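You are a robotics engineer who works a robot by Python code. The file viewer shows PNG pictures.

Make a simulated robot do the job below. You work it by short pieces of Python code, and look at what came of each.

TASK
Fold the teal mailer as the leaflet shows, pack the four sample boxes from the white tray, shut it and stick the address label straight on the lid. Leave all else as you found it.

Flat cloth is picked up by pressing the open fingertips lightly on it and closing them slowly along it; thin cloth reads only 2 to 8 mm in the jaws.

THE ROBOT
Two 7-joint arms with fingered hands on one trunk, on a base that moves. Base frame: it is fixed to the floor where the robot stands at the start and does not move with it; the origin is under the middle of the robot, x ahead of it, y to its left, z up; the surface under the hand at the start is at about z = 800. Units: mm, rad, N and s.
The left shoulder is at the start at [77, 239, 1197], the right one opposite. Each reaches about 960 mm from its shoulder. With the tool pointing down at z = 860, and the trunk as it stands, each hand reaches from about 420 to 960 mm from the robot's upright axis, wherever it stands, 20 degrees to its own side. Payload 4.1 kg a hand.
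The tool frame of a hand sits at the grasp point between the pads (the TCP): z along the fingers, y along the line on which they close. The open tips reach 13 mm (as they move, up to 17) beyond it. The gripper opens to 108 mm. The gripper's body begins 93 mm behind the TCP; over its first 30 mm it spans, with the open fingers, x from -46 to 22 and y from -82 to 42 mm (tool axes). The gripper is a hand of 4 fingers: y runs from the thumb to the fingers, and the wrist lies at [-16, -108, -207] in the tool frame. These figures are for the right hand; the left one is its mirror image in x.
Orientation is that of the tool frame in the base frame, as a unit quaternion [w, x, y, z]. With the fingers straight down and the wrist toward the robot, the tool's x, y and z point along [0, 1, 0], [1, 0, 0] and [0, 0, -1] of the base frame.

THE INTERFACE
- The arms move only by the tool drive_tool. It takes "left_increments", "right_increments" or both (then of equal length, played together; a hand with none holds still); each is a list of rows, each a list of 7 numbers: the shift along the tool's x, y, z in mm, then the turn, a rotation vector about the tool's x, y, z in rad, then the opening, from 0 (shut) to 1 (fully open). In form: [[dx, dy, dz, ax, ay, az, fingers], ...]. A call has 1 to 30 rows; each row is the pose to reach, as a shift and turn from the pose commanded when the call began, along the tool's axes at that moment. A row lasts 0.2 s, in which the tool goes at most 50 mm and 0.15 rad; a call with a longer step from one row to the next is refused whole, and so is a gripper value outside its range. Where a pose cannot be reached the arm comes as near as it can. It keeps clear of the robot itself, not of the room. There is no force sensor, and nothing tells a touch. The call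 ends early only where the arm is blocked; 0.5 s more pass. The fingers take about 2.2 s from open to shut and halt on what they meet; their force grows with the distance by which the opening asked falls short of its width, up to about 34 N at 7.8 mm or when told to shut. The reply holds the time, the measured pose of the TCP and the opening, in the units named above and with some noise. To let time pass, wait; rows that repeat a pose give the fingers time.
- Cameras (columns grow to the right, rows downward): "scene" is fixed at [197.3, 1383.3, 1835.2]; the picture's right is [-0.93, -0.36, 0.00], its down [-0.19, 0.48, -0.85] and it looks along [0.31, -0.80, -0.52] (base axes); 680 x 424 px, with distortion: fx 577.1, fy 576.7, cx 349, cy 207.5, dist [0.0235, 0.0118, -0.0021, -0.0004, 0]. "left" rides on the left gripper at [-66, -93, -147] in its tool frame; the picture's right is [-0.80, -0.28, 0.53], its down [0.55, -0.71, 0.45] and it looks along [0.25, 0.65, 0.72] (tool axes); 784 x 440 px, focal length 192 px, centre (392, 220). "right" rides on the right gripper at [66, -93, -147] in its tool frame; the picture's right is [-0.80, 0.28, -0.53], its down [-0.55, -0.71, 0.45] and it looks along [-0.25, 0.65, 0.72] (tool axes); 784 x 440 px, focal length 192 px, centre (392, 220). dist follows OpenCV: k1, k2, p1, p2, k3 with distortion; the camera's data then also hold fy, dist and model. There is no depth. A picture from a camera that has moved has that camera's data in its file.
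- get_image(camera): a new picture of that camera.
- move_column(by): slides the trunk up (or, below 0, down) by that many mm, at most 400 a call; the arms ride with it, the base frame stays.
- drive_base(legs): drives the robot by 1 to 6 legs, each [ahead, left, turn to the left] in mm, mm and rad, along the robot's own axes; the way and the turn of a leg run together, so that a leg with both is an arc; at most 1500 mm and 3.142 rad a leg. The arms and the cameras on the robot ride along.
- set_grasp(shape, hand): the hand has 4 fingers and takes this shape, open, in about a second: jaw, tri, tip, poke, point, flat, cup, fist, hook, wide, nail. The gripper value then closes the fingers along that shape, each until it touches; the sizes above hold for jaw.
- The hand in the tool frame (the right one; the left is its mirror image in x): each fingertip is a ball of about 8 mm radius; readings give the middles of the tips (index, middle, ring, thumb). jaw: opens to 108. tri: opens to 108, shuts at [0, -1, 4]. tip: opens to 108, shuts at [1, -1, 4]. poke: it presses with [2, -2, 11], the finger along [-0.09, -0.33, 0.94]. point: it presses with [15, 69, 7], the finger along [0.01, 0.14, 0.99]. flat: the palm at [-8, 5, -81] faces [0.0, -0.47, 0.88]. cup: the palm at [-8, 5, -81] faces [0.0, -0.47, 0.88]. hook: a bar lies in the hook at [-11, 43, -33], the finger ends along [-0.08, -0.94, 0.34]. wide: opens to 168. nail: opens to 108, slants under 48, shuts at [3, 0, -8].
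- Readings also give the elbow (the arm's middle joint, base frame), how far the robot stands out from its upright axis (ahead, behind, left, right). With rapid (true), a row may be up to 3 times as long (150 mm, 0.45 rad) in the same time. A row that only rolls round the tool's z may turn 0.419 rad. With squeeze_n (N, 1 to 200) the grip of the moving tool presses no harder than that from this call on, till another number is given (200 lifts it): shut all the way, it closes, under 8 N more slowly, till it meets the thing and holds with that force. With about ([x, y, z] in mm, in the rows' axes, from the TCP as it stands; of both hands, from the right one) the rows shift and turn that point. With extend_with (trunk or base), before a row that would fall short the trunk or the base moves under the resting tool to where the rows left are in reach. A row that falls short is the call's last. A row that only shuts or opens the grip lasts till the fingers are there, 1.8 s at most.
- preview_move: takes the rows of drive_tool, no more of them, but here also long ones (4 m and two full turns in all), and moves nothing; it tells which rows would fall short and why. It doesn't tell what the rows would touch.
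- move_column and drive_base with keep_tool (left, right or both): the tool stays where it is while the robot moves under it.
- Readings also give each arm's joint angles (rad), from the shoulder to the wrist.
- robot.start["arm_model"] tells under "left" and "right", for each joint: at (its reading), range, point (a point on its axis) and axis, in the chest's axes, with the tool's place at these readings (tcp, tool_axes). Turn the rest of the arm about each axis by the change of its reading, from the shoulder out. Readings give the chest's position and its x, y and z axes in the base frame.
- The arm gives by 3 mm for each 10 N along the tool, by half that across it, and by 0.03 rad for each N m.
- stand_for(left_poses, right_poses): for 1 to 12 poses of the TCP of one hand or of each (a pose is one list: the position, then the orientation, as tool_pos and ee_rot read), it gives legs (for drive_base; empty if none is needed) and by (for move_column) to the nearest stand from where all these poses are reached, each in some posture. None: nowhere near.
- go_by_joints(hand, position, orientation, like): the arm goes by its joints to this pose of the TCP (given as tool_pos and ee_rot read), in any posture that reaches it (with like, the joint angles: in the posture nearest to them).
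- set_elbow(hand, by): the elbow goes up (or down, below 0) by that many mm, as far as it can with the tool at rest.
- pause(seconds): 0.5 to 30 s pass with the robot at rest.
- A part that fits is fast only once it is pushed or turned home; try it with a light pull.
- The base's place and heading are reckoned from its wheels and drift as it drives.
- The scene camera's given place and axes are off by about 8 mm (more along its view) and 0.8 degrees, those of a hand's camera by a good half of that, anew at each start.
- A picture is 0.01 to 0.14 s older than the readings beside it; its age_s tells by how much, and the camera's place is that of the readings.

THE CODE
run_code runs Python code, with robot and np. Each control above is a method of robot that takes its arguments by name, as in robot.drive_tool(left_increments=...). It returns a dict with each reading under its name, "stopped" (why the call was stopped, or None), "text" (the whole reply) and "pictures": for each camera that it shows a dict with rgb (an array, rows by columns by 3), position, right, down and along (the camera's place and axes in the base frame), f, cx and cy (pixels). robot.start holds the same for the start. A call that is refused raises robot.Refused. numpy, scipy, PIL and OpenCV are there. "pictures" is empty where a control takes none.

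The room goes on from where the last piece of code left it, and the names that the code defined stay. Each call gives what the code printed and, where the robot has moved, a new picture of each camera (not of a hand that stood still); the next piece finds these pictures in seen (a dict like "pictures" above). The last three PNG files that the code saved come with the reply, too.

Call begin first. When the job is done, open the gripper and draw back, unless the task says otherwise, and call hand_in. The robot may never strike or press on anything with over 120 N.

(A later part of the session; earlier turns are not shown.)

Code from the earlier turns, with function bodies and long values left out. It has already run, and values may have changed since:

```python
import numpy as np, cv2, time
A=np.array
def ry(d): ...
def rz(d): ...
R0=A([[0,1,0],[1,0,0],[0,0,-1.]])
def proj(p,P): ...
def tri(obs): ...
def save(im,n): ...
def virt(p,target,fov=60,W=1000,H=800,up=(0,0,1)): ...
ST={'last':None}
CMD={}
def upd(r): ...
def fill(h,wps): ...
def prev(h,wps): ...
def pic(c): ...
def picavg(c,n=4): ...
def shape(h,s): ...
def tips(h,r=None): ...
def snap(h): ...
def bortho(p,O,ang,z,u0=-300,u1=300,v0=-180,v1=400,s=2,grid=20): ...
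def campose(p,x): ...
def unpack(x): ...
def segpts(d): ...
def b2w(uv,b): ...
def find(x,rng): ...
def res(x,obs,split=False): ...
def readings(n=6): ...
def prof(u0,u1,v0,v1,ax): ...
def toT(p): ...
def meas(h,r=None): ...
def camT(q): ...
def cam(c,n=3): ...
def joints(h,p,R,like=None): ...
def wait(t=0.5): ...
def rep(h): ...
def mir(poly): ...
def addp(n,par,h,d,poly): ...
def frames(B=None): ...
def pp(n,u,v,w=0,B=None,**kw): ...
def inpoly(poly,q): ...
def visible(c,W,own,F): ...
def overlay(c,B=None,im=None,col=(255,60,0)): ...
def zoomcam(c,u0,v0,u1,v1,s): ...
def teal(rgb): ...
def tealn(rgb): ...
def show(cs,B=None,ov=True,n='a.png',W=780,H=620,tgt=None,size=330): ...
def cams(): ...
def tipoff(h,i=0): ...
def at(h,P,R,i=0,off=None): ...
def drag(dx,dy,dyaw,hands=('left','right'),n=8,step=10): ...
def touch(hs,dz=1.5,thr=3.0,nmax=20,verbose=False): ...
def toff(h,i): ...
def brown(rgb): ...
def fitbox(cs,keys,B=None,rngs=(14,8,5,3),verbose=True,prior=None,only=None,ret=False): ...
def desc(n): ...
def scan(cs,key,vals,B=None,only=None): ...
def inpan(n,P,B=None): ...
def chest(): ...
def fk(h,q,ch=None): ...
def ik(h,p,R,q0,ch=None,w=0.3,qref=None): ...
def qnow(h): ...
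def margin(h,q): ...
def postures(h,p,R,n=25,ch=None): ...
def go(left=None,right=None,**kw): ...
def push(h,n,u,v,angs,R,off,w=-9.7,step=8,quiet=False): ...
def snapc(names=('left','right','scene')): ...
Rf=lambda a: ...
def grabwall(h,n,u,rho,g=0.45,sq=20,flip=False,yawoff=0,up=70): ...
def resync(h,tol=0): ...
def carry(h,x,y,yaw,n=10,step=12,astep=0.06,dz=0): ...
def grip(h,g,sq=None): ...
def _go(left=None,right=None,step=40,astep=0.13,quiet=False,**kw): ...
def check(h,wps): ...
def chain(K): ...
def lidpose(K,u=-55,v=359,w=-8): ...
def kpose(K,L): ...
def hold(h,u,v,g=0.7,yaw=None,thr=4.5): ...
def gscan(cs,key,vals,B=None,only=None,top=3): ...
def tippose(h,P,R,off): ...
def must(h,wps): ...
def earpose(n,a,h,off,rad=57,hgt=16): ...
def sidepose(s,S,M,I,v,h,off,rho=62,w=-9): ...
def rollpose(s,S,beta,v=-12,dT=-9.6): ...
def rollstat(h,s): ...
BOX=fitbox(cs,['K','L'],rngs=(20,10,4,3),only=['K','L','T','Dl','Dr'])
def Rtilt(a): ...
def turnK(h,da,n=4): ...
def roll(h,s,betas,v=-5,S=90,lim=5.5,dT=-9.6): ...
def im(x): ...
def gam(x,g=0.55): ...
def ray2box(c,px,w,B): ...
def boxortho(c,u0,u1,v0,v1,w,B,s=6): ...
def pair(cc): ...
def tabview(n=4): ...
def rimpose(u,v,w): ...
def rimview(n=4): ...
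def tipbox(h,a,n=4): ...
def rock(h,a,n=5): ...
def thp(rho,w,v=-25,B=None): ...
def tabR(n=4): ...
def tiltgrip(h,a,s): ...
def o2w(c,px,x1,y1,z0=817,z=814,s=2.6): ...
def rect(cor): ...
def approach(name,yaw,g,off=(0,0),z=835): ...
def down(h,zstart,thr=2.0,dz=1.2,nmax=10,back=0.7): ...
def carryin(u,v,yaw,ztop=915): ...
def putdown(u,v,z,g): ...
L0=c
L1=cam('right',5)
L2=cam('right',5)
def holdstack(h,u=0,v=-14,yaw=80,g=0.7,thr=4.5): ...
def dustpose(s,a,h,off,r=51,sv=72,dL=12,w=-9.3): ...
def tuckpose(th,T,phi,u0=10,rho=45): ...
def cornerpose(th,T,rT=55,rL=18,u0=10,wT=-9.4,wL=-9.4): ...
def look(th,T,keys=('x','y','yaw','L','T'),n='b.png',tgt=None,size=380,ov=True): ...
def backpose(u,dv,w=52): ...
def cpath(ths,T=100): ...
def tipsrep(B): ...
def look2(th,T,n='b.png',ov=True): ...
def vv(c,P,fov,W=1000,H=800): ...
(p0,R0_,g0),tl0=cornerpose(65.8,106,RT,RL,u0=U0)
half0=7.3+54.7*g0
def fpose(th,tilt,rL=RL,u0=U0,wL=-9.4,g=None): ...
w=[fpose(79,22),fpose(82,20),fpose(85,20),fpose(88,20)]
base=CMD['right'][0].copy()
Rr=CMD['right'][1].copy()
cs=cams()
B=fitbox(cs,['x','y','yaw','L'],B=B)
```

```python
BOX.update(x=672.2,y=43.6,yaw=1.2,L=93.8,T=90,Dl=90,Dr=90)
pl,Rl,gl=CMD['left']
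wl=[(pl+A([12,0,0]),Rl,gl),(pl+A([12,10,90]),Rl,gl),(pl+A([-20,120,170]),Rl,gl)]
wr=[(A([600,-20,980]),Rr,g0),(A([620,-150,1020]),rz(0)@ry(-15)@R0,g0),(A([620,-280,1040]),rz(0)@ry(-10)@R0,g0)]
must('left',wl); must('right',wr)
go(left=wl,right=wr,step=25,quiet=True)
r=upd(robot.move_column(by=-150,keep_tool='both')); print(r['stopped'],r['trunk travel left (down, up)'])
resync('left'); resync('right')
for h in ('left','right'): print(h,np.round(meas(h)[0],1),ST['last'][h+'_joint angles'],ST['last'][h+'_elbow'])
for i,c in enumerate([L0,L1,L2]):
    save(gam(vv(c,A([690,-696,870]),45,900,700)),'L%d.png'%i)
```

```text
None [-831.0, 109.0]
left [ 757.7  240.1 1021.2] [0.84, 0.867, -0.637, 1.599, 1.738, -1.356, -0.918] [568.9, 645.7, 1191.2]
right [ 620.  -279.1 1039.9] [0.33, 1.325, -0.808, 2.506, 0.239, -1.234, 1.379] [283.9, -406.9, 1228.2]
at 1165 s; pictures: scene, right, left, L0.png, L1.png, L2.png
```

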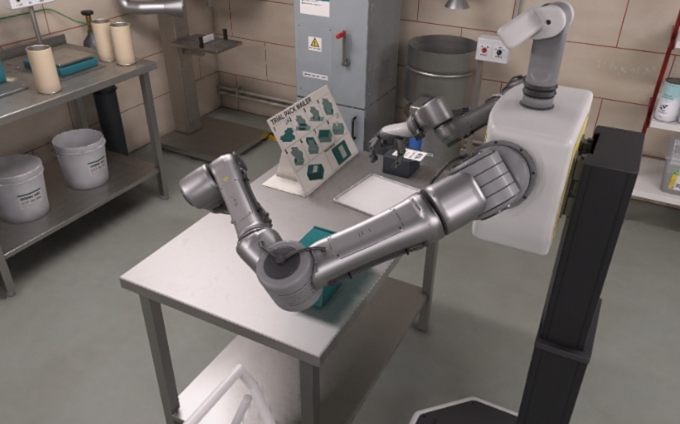

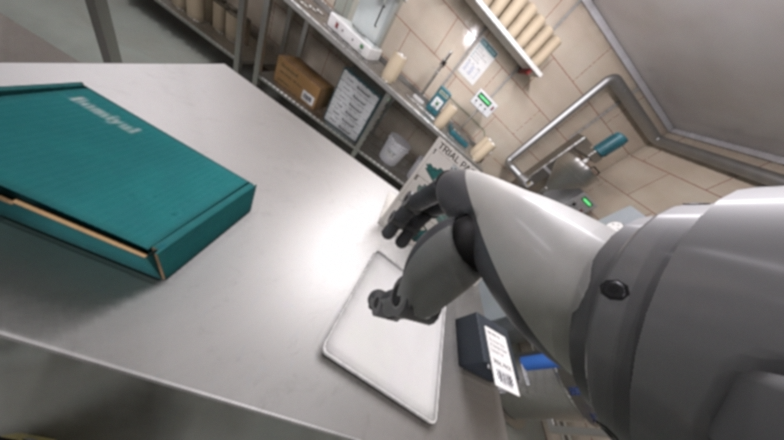

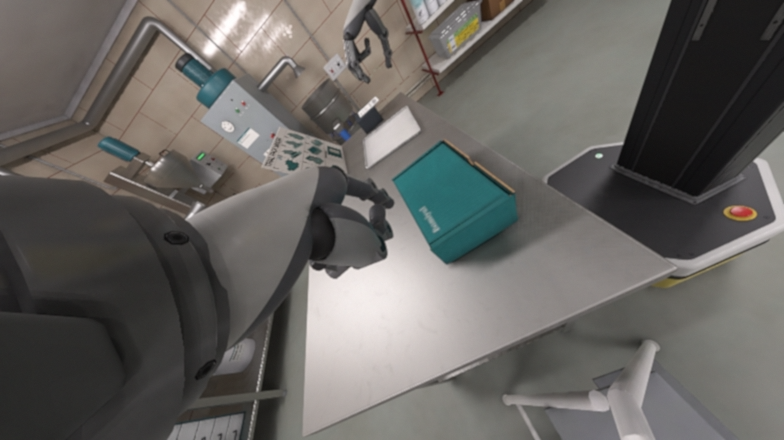

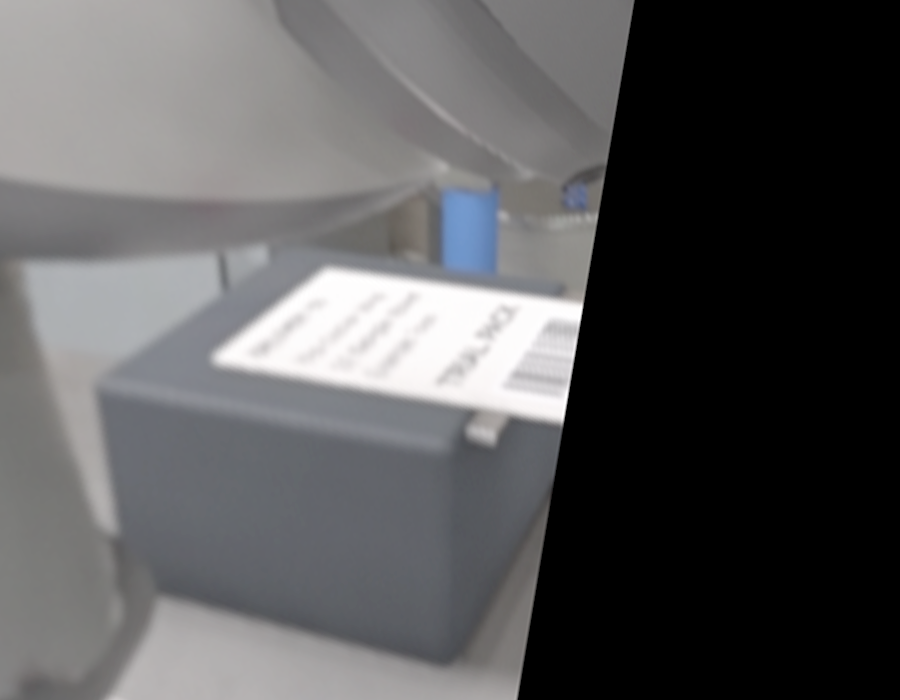

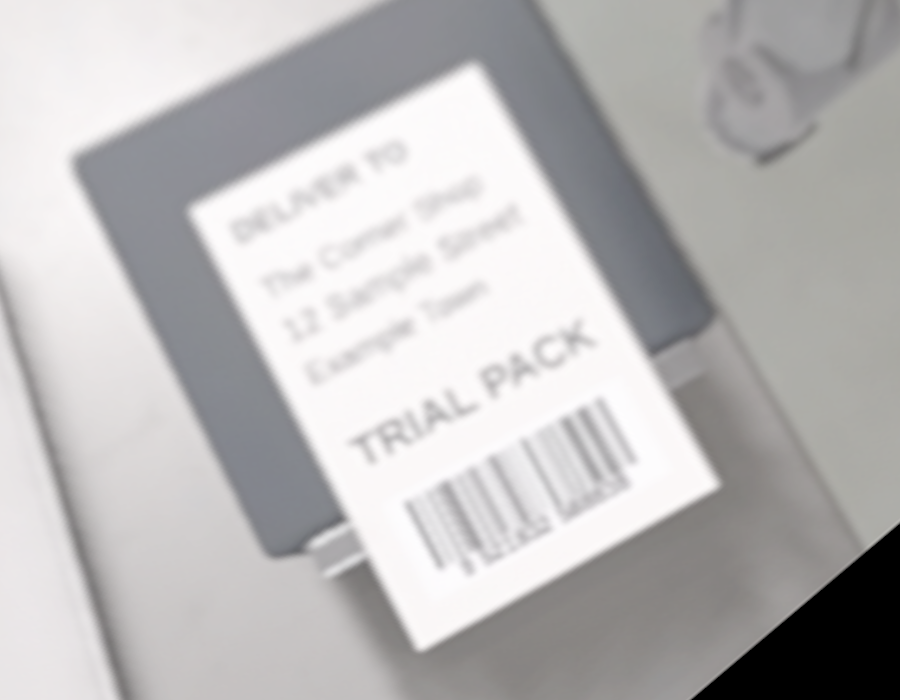

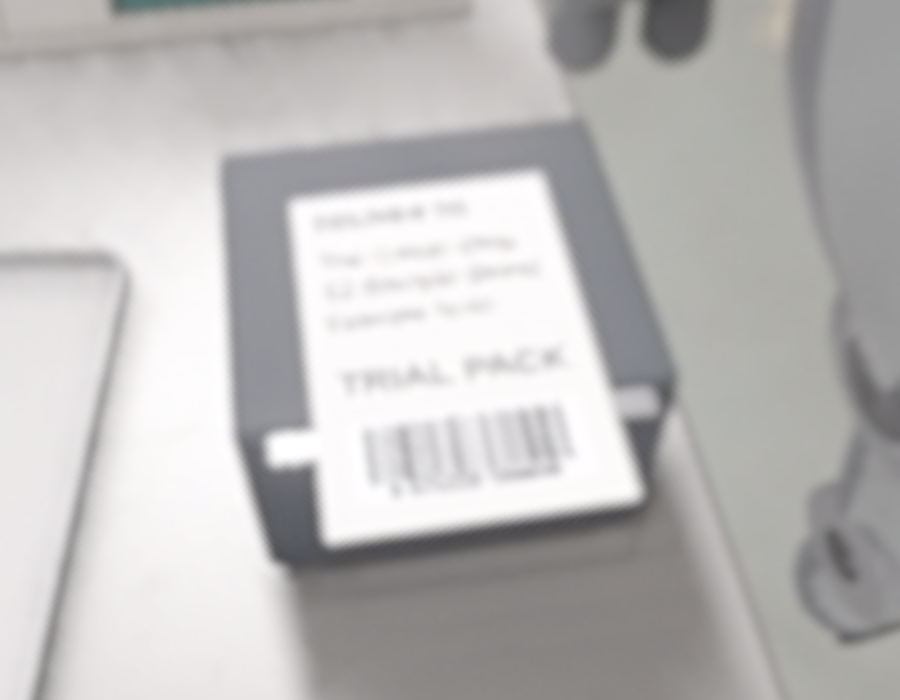

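```python
print(r['text'][:300]); print(ST['last']['chest position'], robot.start['chest position'], robot.start['trunk travel left (down, up)'])
V=[virt(c,A([690,-696,870]),45,900,700) for c in (L0,L1,L2)]
print(type(V[0]), V[0].keys() if isinstance(V[0],dict) else '')
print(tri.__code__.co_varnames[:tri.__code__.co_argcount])
pts={'FL':[(0,212,359),(1,188,209),(2,288,200)],'FR':[(0,330,267),(1,478,61),(2,544,170)],'NL':[(1,421,653),(2,325,550)],'NR':[(1,721,487),(2,645,499)],
'dFL':[(0,103,380),(1,71,160),(2,221,158)],'dNL':[(0,450,440),(1,270,556),(2,236,432)],'barL':[(0,468,428),(1,306,548),(2,266,438)],'barL2':[(0,493,431),(1,324,576),(2,272,467)]}
for k,o in pts.items():
    try: print(k,tri([(V[i],u,v) for i,u,v in o]))
    except Exception as e: print(k,'err',e)
```

```text
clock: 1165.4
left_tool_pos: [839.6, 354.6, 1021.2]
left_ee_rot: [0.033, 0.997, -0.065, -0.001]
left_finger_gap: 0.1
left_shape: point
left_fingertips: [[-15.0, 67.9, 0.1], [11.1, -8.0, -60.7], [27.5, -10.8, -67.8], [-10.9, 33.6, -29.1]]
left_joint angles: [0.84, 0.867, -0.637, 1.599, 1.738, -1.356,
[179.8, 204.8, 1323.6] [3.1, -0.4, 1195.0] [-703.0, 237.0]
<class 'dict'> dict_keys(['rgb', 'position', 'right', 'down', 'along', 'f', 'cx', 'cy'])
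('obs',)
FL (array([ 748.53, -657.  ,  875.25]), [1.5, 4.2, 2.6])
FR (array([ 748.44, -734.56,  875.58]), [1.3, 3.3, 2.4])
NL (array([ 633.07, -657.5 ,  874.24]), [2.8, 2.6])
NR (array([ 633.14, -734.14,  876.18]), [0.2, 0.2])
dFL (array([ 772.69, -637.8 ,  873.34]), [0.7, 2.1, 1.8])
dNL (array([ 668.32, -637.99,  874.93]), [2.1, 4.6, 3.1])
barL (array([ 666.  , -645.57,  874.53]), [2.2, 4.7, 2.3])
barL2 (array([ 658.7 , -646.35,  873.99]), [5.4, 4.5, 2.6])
at 1165 s; pictures: none, as the robot has not moved
```

```python
def RB(p,yaw=0):
    p=np.radians(p); z=A([np.cos(p),0,-np.sin(p)]); y=A([-np.sin(p),0,-np.cos(p)]); x=np.cross(y,z)
    return rz(yaw)@np.stack([x,y,z],1)
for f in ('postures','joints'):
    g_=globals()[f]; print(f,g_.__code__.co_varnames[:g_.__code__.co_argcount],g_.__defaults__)
for p,R in [(A([590,-696,930]),RB(10)),(A([642,-696,875]),RB(5)),(A([622,20,903]),RB(18)),(A([600,-350,1000]),RB(15))]:
    print(p); o=postures('right',p,R); print(o if o is not None else '')
```

```text
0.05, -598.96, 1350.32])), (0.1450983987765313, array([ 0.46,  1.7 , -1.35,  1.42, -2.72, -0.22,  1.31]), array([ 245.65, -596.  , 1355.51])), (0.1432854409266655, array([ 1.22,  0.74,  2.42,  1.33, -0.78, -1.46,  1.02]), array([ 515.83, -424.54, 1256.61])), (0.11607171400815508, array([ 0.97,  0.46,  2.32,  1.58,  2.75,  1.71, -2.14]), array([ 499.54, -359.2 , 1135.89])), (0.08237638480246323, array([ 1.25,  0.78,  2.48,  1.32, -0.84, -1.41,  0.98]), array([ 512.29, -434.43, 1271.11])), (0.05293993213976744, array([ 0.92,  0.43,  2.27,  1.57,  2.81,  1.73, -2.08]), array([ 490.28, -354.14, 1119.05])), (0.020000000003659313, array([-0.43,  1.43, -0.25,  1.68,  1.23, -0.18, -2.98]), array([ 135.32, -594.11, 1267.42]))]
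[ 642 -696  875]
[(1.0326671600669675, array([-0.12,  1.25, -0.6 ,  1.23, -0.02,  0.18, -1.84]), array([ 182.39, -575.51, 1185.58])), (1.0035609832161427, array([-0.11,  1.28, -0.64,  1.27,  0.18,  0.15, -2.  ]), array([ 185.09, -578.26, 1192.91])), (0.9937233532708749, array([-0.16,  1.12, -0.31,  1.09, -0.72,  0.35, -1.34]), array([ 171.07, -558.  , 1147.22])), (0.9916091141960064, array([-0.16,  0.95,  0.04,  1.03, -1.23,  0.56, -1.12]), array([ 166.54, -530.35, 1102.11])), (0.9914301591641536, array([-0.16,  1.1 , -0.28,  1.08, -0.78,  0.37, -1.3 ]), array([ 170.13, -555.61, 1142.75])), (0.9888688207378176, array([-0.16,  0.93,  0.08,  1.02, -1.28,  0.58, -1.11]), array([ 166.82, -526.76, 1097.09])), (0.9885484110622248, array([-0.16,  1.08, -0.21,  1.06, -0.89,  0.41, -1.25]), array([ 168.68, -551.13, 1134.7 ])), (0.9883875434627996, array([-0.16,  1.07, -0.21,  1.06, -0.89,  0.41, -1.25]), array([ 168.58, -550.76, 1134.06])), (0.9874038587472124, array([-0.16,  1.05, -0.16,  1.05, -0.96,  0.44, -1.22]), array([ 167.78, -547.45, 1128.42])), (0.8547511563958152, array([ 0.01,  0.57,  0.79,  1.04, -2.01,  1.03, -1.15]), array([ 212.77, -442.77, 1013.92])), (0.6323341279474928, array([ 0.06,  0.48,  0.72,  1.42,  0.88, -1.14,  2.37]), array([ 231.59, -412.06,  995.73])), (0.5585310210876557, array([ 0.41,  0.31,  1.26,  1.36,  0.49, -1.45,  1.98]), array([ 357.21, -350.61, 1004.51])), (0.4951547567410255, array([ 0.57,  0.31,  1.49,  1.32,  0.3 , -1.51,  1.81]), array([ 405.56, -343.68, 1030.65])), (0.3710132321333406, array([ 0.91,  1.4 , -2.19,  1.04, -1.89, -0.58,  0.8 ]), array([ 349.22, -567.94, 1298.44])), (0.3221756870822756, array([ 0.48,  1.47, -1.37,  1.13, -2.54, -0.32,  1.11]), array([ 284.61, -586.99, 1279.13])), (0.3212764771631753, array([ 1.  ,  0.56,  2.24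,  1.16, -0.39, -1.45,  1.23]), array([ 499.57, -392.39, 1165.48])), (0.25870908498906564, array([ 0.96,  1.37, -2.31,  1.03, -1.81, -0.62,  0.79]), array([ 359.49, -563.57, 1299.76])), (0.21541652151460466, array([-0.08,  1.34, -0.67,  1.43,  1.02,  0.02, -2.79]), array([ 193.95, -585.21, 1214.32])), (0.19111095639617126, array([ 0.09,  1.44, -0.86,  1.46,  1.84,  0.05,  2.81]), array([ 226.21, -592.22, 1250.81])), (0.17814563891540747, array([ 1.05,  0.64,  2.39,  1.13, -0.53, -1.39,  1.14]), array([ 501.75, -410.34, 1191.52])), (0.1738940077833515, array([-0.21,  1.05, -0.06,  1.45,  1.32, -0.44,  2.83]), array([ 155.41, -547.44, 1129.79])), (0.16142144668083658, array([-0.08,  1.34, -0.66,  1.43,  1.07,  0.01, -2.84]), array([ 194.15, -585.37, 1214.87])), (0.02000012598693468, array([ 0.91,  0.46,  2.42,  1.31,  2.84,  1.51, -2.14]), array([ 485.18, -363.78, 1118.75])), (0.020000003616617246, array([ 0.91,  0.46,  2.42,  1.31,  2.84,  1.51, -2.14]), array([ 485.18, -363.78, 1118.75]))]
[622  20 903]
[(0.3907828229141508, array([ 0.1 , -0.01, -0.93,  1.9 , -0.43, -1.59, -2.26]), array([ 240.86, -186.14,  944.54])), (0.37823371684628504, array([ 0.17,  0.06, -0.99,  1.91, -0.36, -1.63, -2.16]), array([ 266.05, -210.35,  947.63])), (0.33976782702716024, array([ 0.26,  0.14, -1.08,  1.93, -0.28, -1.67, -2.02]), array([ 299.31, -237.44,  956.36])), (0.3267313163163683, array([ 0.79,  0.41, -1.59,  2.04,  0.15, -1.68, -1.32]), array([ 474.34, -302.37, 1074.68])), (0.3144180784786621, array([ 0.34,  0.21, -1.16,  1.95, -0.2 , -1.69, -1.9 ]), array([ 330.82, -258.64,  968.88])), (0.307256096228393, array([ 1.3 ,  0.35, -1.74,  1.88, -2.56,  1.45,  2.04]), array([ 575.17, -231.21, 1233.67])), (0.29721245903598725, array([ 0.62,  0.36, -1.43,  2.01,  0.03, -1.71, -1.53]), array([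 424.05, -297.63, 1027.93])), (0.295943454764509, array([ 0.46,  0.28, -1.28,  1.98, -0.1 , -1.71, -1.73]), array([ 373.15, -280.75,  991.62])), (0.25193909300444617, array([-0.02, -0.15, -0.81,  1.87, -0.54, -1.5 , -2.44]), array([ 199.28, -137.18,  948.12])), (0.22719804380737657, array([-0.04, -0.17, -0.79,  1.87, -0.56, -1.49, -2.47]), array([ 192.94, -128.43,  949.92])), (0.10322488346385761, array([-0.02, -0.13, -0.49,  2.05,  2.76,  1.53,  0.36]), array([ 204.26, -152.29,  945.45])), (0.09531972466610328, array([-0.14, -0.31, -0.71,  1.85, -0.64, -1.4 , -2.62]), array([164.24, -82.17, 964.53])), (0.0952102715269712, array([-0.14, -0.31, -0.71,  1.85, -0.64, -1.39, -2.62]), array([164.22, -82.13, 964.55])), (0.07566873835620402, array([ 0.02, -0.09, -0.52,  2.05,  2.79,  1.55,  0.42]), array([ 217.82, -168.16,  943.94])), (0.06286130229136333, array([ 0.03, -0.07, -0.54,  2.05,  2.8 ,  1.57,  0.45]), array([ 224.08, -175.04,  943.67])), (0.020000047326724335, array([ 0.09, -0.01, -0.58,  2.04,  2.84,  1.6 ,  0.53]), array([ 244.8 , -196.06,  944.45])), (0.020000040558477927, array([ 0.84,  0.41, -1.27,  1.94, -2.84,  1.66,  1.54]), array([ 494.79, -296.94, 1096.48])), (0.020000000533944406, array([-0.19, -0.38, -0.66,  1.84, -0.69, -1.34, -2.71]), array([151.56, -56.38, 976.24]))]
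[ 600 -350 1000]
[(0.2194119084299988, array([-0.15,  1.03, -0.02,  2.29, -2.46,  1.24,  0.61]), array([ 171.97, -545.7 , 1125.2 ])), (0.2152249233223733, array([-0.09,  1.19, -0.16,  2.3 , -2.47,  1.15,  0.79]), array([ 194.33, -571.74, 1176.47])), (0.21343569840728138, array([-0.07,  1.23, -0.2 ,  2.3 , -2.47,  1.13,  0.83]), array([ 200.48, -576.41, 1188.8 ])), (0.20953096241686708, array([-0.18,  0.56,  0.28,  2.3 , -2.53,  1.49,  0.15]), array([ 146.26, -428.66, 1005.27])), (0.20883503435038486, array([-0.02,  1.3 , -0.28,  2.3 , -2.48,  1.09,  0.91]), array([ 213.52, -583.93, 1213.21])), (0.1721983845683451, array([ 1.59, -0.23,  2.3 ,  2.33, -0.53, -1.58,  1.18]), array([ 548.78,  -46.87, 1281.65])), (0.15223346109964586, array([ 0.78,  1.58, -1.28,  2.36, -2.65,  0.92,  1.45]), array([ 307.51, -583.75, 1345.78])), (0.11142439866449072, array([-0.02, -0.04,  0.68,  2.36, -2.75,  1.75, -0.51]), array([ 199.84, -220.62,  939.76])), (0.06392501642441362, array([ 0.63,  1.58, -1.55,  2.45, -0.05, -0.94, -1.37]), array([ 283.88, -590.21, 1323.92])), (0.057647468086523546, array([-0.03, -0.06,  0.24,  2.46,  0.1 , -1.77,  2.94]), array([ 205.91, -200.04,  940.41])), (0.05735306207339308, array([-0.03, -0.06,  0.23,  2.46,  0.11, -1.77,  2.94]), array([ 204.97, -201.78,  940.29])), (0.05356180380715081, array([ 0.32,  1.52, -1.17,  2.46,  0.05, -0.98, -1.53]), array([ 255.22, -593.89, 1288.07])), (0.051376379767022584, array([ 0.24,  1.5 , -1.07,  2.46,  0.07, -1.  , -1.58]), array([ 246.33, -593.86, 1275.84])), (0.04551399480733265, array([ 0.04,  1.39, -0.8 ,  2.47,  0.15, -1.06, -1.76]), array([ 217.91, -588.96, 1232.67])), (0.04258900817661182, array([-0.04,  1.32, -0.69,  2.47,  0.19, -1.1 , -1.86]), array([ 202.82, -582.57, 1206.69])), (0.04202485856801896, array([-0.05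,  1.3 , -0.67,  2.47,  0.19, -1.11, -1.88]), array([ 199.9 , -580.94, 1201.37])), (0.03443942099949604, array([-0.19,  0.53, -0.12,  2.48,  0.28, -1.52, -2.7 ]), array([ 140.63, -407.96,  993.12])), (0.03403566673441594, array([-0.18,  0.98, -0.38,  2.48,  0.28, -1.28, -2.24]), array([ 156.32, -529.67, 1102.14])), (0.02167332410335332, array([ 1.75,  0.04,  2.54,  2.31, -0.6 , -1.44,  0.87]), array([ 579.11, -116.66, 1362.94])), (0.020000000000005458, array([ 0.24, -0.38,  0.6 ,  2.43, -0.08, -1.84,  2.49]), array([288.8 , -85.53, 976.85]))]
at 1165 s; pictures: none, as the robot has not moved
```

```python
w=[(A([680,-520,1050]),rz(0)@ry(-5)@R0,0.3)]
must('right',w); go(right=w,step=30,quiet=True)
print(ST['last']['right_joint angles'])
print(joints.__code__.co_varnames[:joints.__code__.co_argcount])
joints('right',A([620,-600,1030]),RB(15),[-0.05,1.4,-0.7,1.8,0.1,-0.4,-1.75])
print(np.round(meas('right')[0],1),ST['last']['right_joint angles'],ST['last']['right_elbow'],CMD['right'][2])
```

```text
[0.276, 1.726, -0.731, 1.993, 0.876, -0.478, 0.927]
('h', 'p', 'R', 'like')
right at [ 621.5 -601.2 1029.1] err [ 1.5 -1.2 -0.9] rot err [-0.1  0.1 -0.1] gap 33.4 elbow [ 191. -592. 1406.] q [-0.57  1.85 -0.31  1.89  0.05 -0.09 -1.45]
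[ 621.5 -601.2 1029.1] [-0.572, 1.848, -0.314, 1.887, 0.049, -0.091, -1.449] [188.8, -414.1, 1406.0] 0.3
at 1171 s; pictures: scene, right
```

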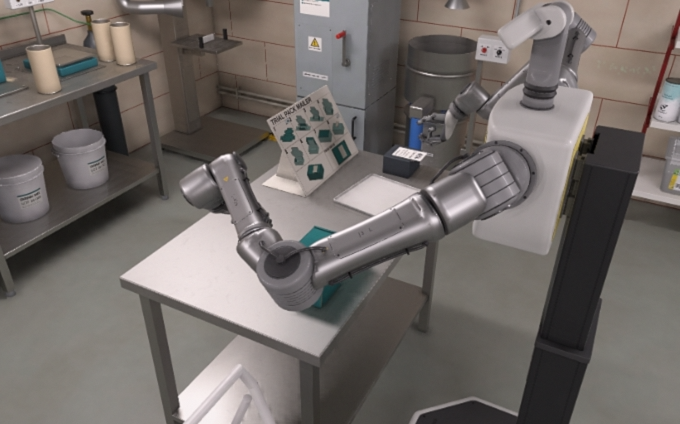

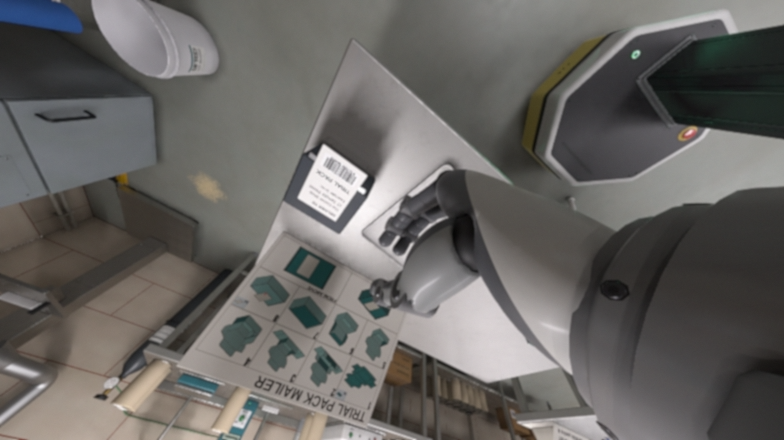

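```python
print(ST['last']['right_shape'],ST['last']['right_fingertips'])
M0=cam('right',3)
w=[(A([580,-696,950]),RB(10),0.3)]
must('right',w); go(right=w,step=25,quiet=True); wait(0.5); M1=cam('right',3)
w=[(A([585,-696,878]),RB(6),0.3)]
must('right',w); go(right=w,step=15,quiet=True); wait(0.5); M2=cam('right',3)
print(np.round(meas('right')[0],1),ST['last']['right_joint angles'])
print(np.round(tips('right'),1))
import cv2
LC={'FL':A([748.5,-657,875.3]),'FR':A([748.4,-734.6,875.3]),'NL':A([633.1,-657.5,875.3]),'NR':A([633.1,-734.1,875.3])}
VM=[virt(c,A([680,-696,875]),45,900,700) for c in (M0,M1,M2)]
for i,v in enumerate(VM):
    im=np.ascontiguousarray(v['rgb']).copy()
    for k,P in LC.items():
        u=np.ravel(proj(v,P)); cv2.circle(im,(int(round(u[0])),int(round(u[1]))),3,(255,0,0),-1)
    save(im,'M%d.png'%i)
```

```text
tri [[8.9, 24.6, 3.5], [-8.5, 23.6, 4.2], [-27.2, -8.1, -59.7], [-2.1, -24.0, 3.1]]
[ 585.9 -694.1  878.3] [-0.346, 1.253, -0.398, 1.335, -0.143, 0.183, -1.772]
[[ 586.7 -702.9  853.5]
 [ 587.6 -685.5  854.4]
 [ 527.5 -666.6  892.7]
 [ 591.5 -692.   901.8]]
at 1175 s; pictures: scene, right, M0.png, M1.png, M2.png
```

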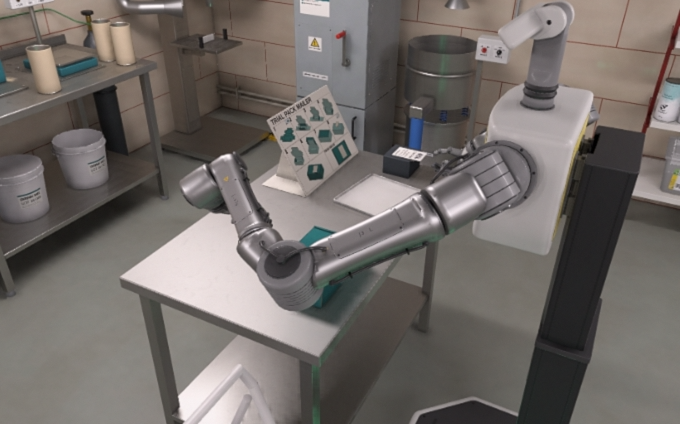

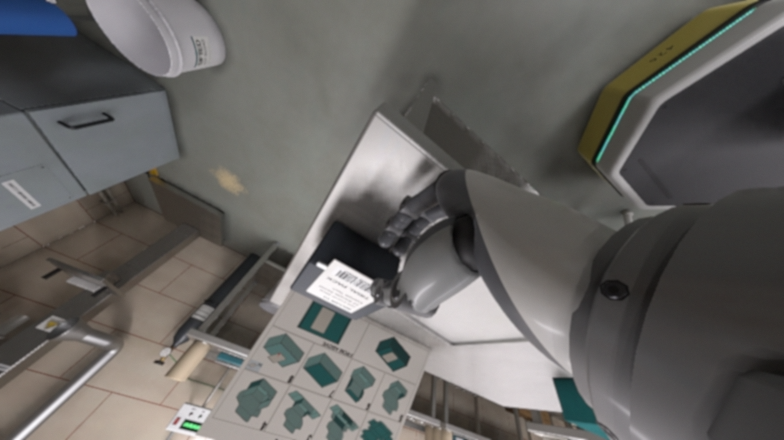

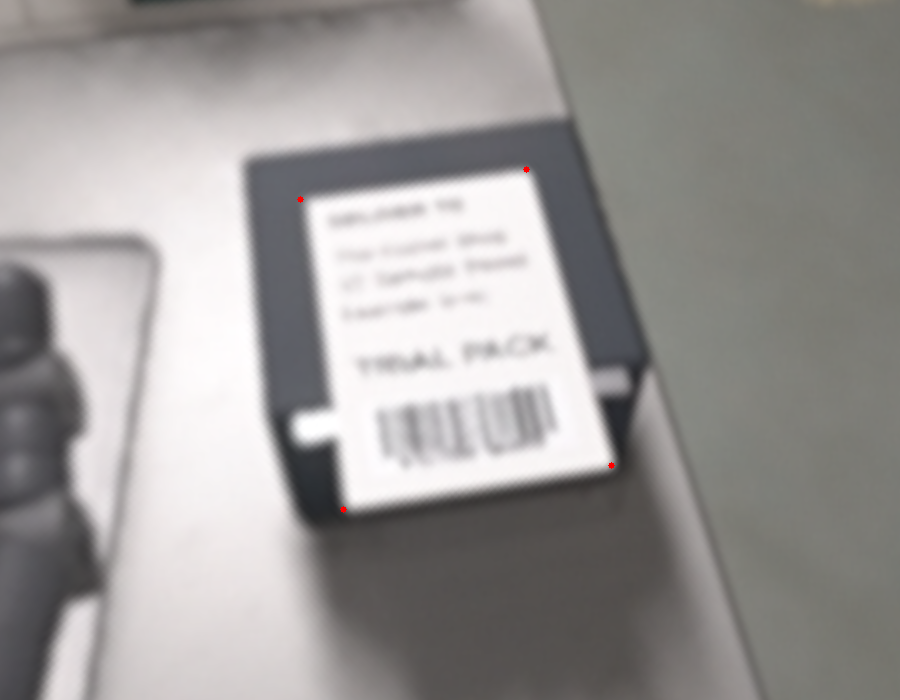

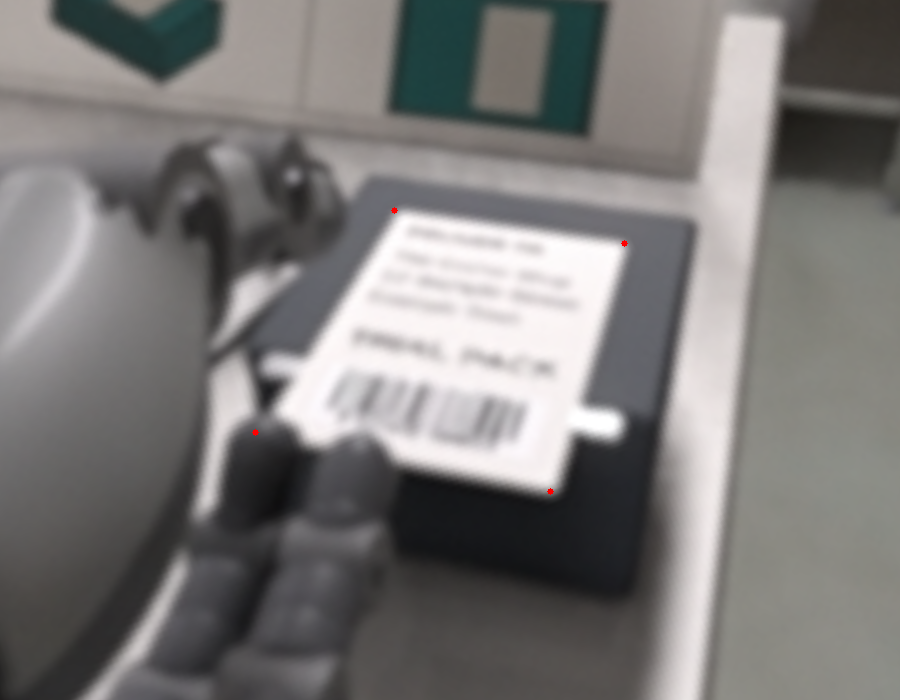

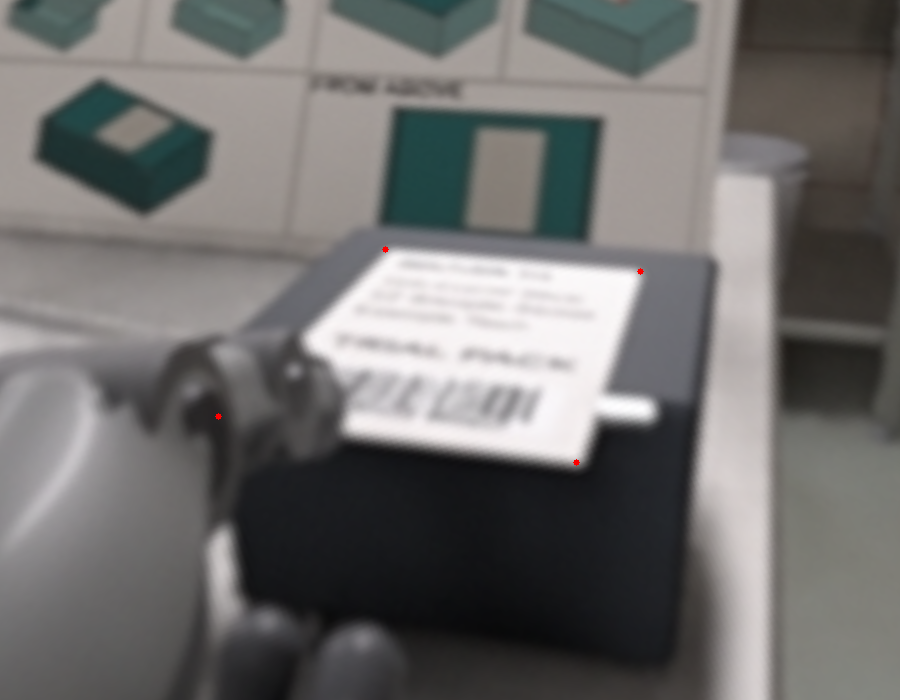

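```python
print(tri([(VM[0],617,466),(VM[1],556,497),(VM[2],584,468),(V[1],721,487),(V[2],645,499)]))
print(tri([(VM[0],531,167),(VM[1],629,241),(VM[2],645,270),(V[0],330,267),(V[1],478,61),(V[2],544,170)]))
w=[(A([620,-697,876]),RB(3),0.3),(A([641.5,-697,876]),RB(3),0.3)]
must('right',w); go(right=w,step=8,quiet=True); wait(0.5)
go(right=[(A([641.5,-697,876]),RB(3),0.12)],quiet=True,squeeze_n=8); wait(0.6)
print(np.round(meas('right')[0],1)); print(np.round(tips('right'),1))
M3=cam('right',3); s=cam('scene',2)
save(gam(vv(M3,A([660,-696,875]),50,1000,800)),'z1.png')
save(vv(s,A([660,-696,875]),8,900,700),'z2.png')
```

```text
(array([ 633.39, -735.38,  873.92]), [2.6, 2.5, 1.4, 3.8, 4.4])
(array([ 748.95, -735.57,  875.34]), [2.4, 2.8, 1.6, 1.7, 6.1, 3.0])
[ 641.5 -697.   876.5]
[[ 645.  -706.6  862. ]
 [ 644.5 -688.   861.3]
 [ 582.4 -669.7  888.2]
 [ 645.1 -697.   890.9]]
Traceback (most recent call last):
  File "code162", line 8, in <module>
    save(gam(vv(M3,A([660,-696,875]),50,1000,800)),'z1.png')
         ~~~^^^^^^^^^^^^^^^^^^^^^^^^^^^^^^^^^^^^^^
  File "code76", line 12, in gam
    def gam(x,g=0.55): return (255*(im(x)/255.)**g).astype(np.uint8)
                                    ~~^^^
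TypeError: 'numpy.ndarray' object is not callable
at 1180 s; pictures: scene, right
```

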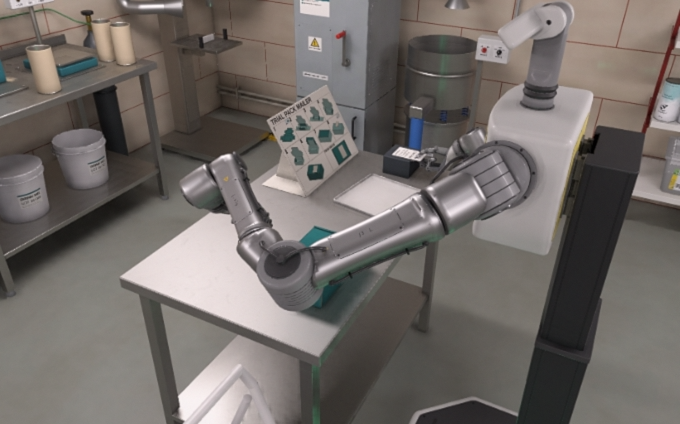

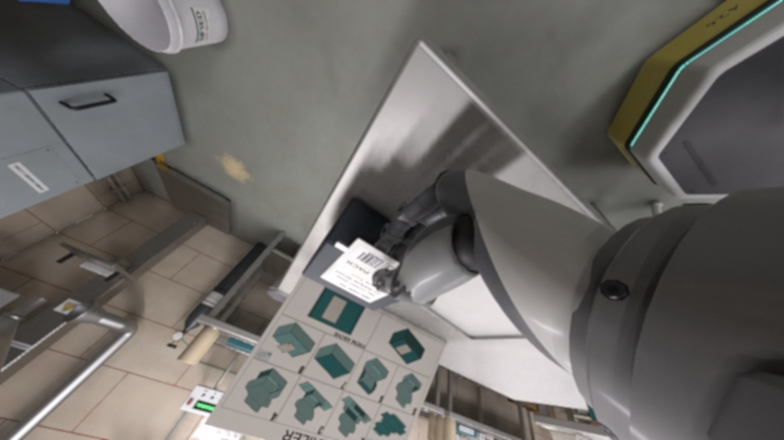

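```python
def im(x): return x['rgb'] if isinstance(x,dict) else np.asarray(x)
save(gam(vv(M3,A([660,-696,875]),50,1000,800)),'z1.png')
save(vv(s,A([660,-696,875]),8,900,700),'z2.png')
```

```text
at 1180 s; pictures: z1.png, z2.png
```

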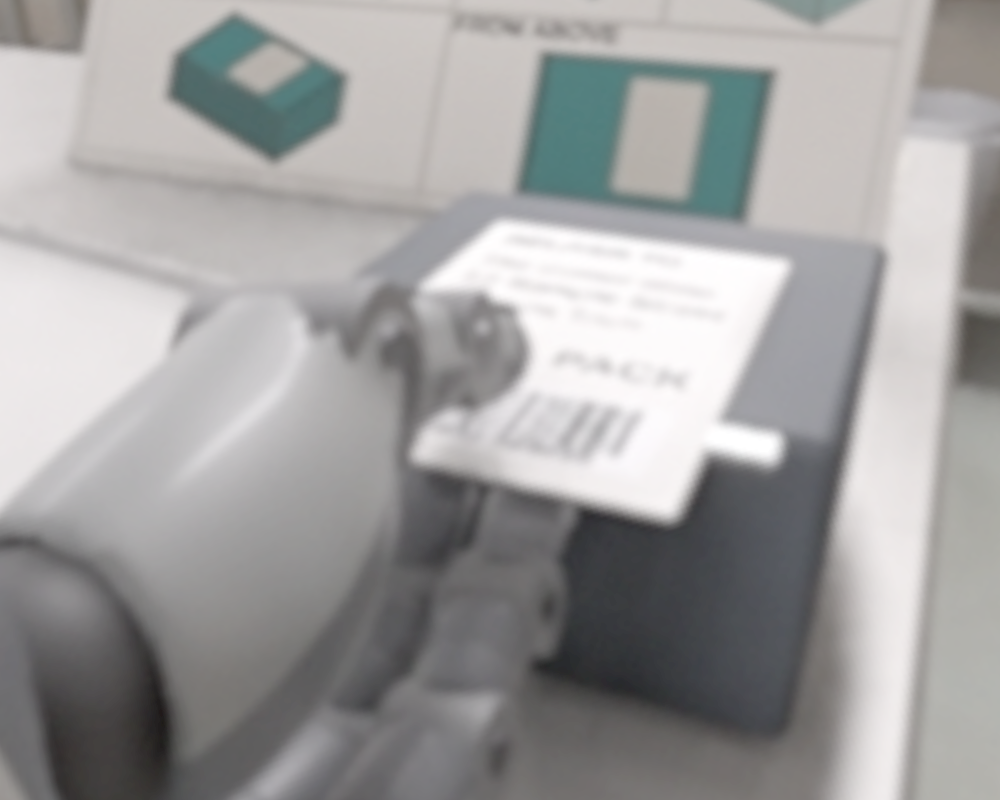

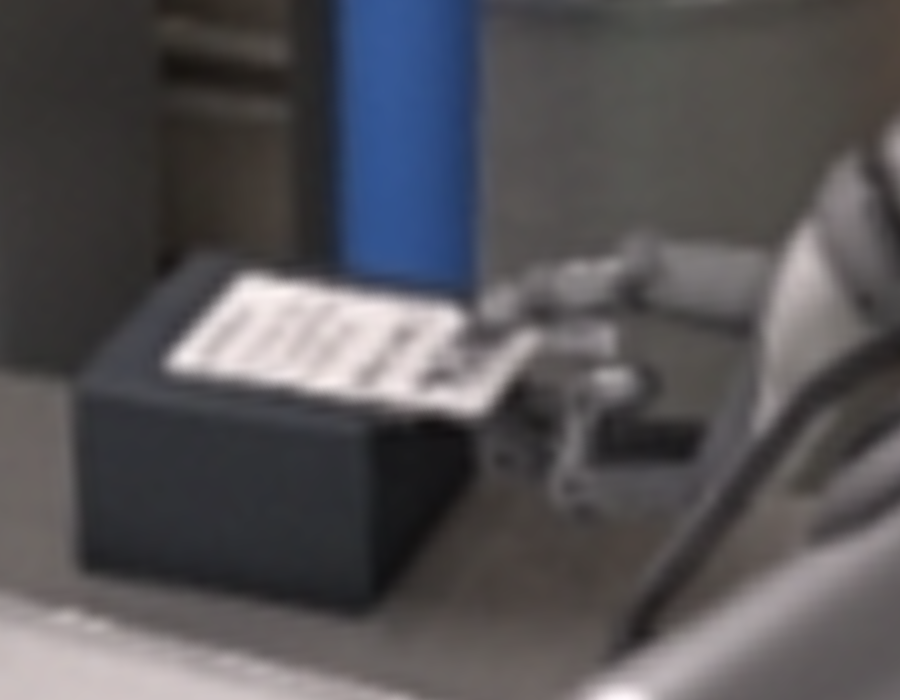

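```python
pk=A([642,-697,875.2])
go(right=[(pk,RB(3),0.12)],quiet=True); wait(0.5)
go(right=[(pk,RB(3),0.0)],quiet=True,squeeze_n=8); wait(1.0)
print(np.round(meas('right')[0],1),ST['last']['right_finger_gap']); print(np.round(tips('right'),1))
M4=cam('right',3); s=cam('scene',2)
save(gam(vv(M4,A([660,-696,875]),50,1000,800)),'z1.png')
save(vv(s,A([660,-696,875]),8,900,700),'z2.png')
```

```text
[ 641.7 -698.   876.2] 0.0
[[ 646.  -706.7  870.2]
 [ 645.4 -688.8  871.7]
 [ 573.1 -670.3  886.4]
 [ 645.5 -699.1  884.4]]
at 1183 s; pictures: scene, right, z1.png, z2.png
```

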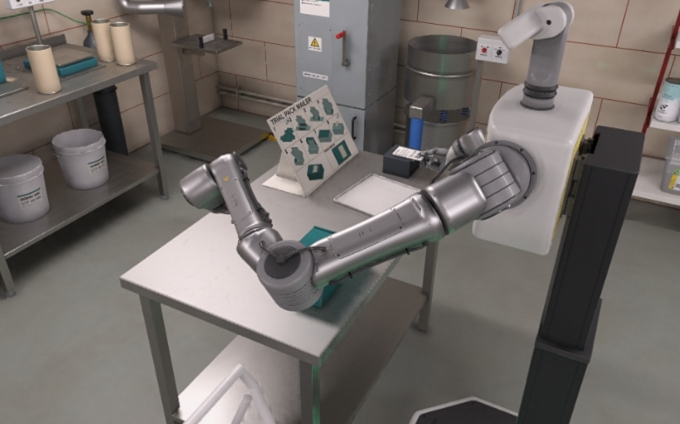

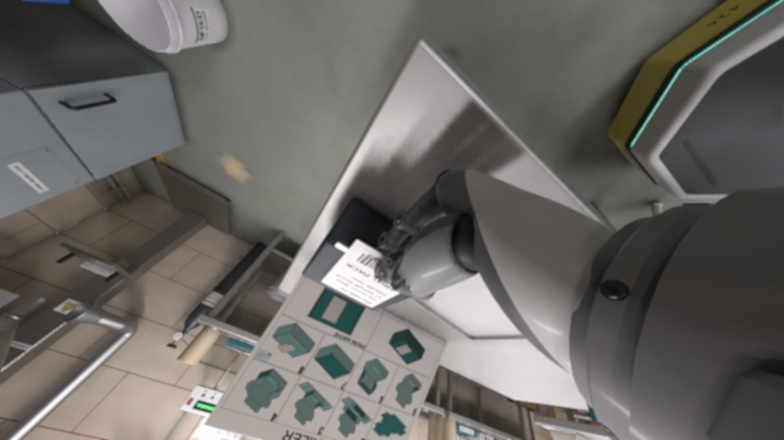

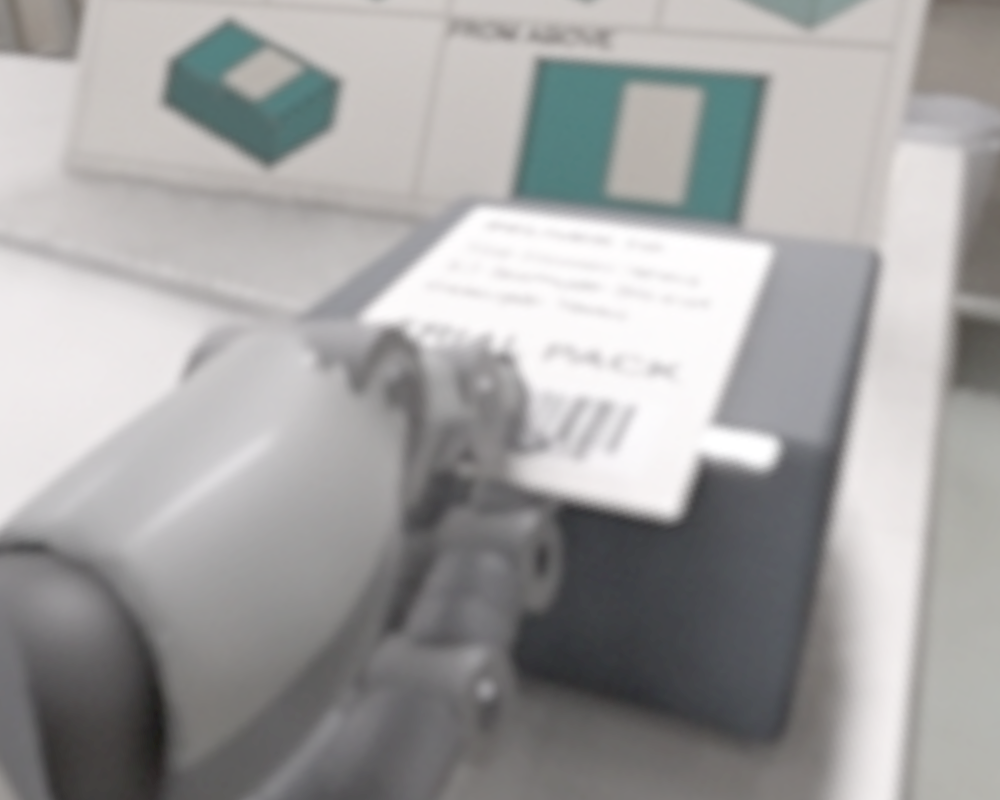

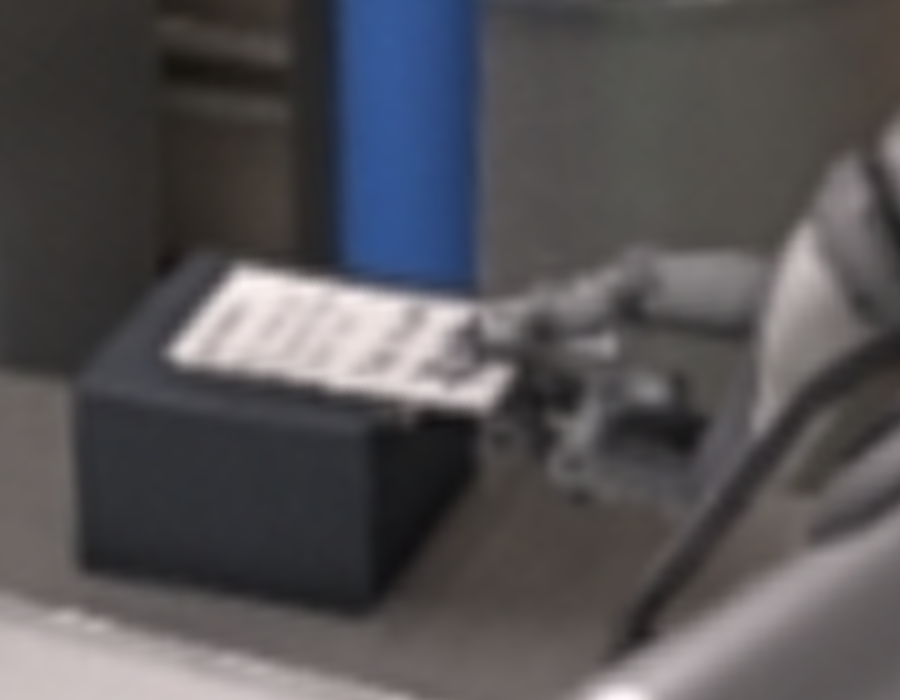

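```python
go(right=[(pk+A([-6,0,6]),RB(3),0.0),(pk+A([-20,0,25]),RB(3),0.0),(pk+A([-25,0,60]),RB(3),0.0)],step=4,quiet=True); wait(0.8)
print(np.round(meas('right')[0],1),ST['last']['right_finger_gap']); print(np.round(tips('right'),1))
M5=cam('right',3); s=cam('scene',2)
save(gam(vv(M5,A([660,-696,920]),55,1000,800)),'z1.png')
save(vv(s,A([660,-696,900]),8,900,700),'z2.png')
```

```text
[ 617.2 -695.9  933.9] 0.0
[[ 620.3 -704.9  928.7]
 [ 621.  -686.8  929.4]
 [ 547.5 -668.5  941.2]
 [ 620.3 -697.4  941.1]]
at 1188 s; pictures: scene, right, z1.png, z2.png
```

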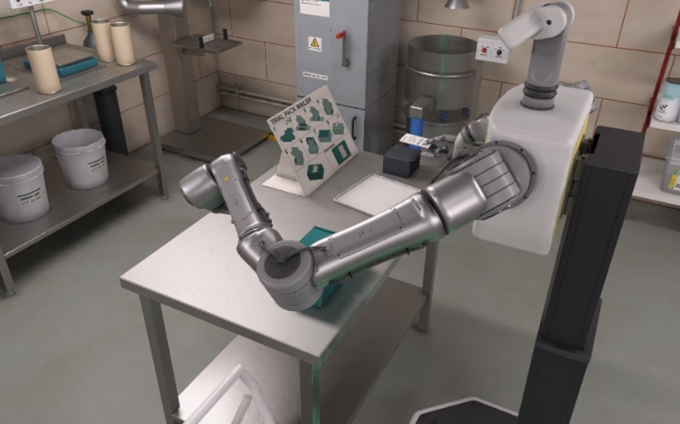

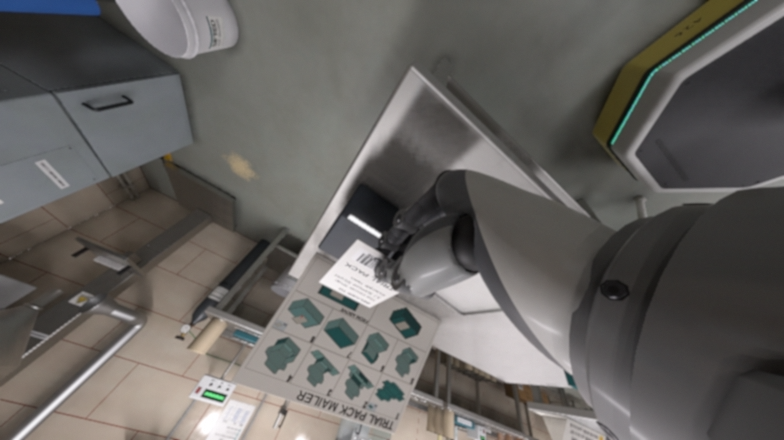

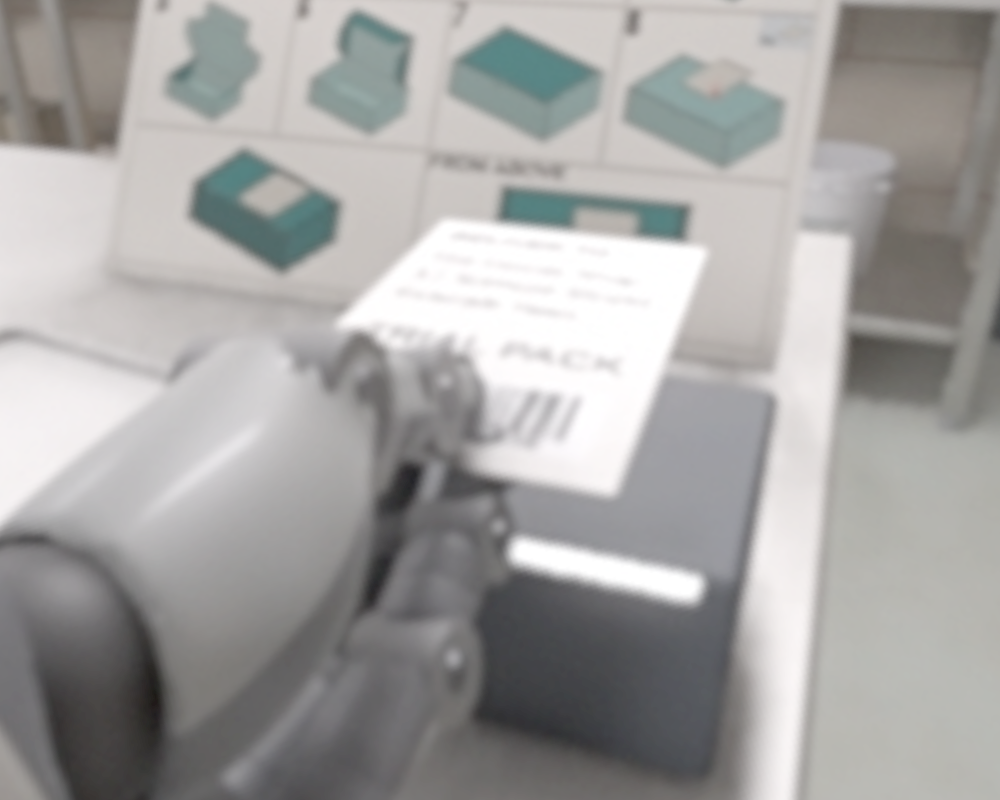

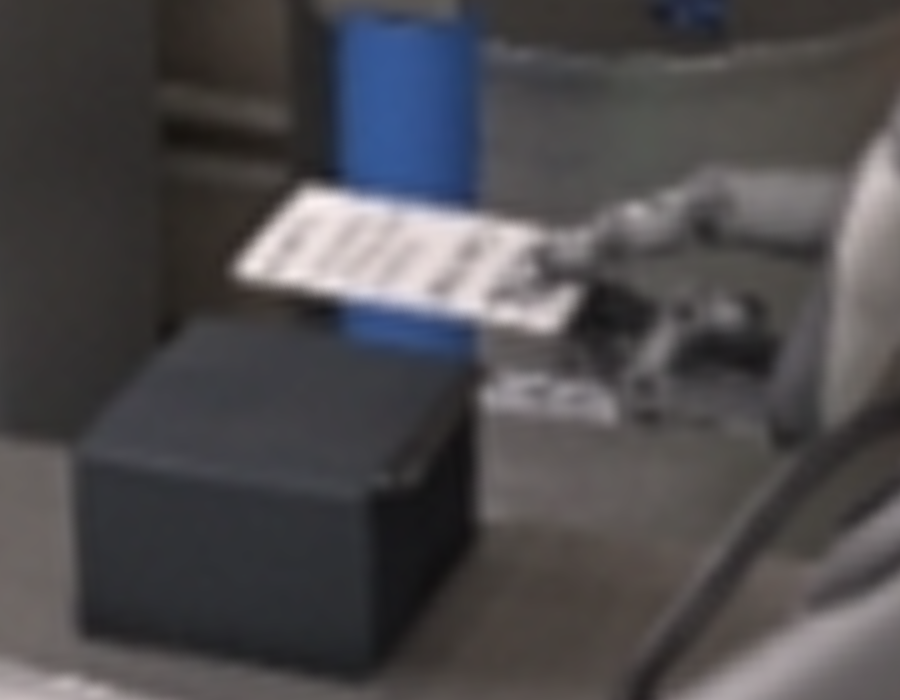

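```python
w=[(A([640,-620,975]),RB(8),0.0),(A([665,-400,975]),RB(12),0.0),(A([665,-200,970]),RB(14),0.0),(A([640,-60,965]),RB(15),0.0)]
must('right',w); go(right=w,step=18,quiet=True); wait(0.5)
print(np.round(meas('right')[0],1),ST['last']['right_joint angles'],ST['last']['right_elbow'],ST['last']['chest position'])
P,_=tri([(VM[1],495,60),(VM[2],492,178)]); print(P,_)
save(gam(vv(M1,P,16,900,700)),'z1.png')
save(gam(vv(M0,P,16,900,700)),'z2.png')
```

```text
[639.2 -59.9 964.4] [0.557, 0.539, -1.283, 2.238, 0.003, -1.751, -1.66] [424.6, -213.6, 1043.5] [181.0, 205.7, 1324.6]
[ 947.69 -644.6   845.71] [1.8, 1.9]
at 1198 s; pictures: scene, right, z1.png, z2.png
```

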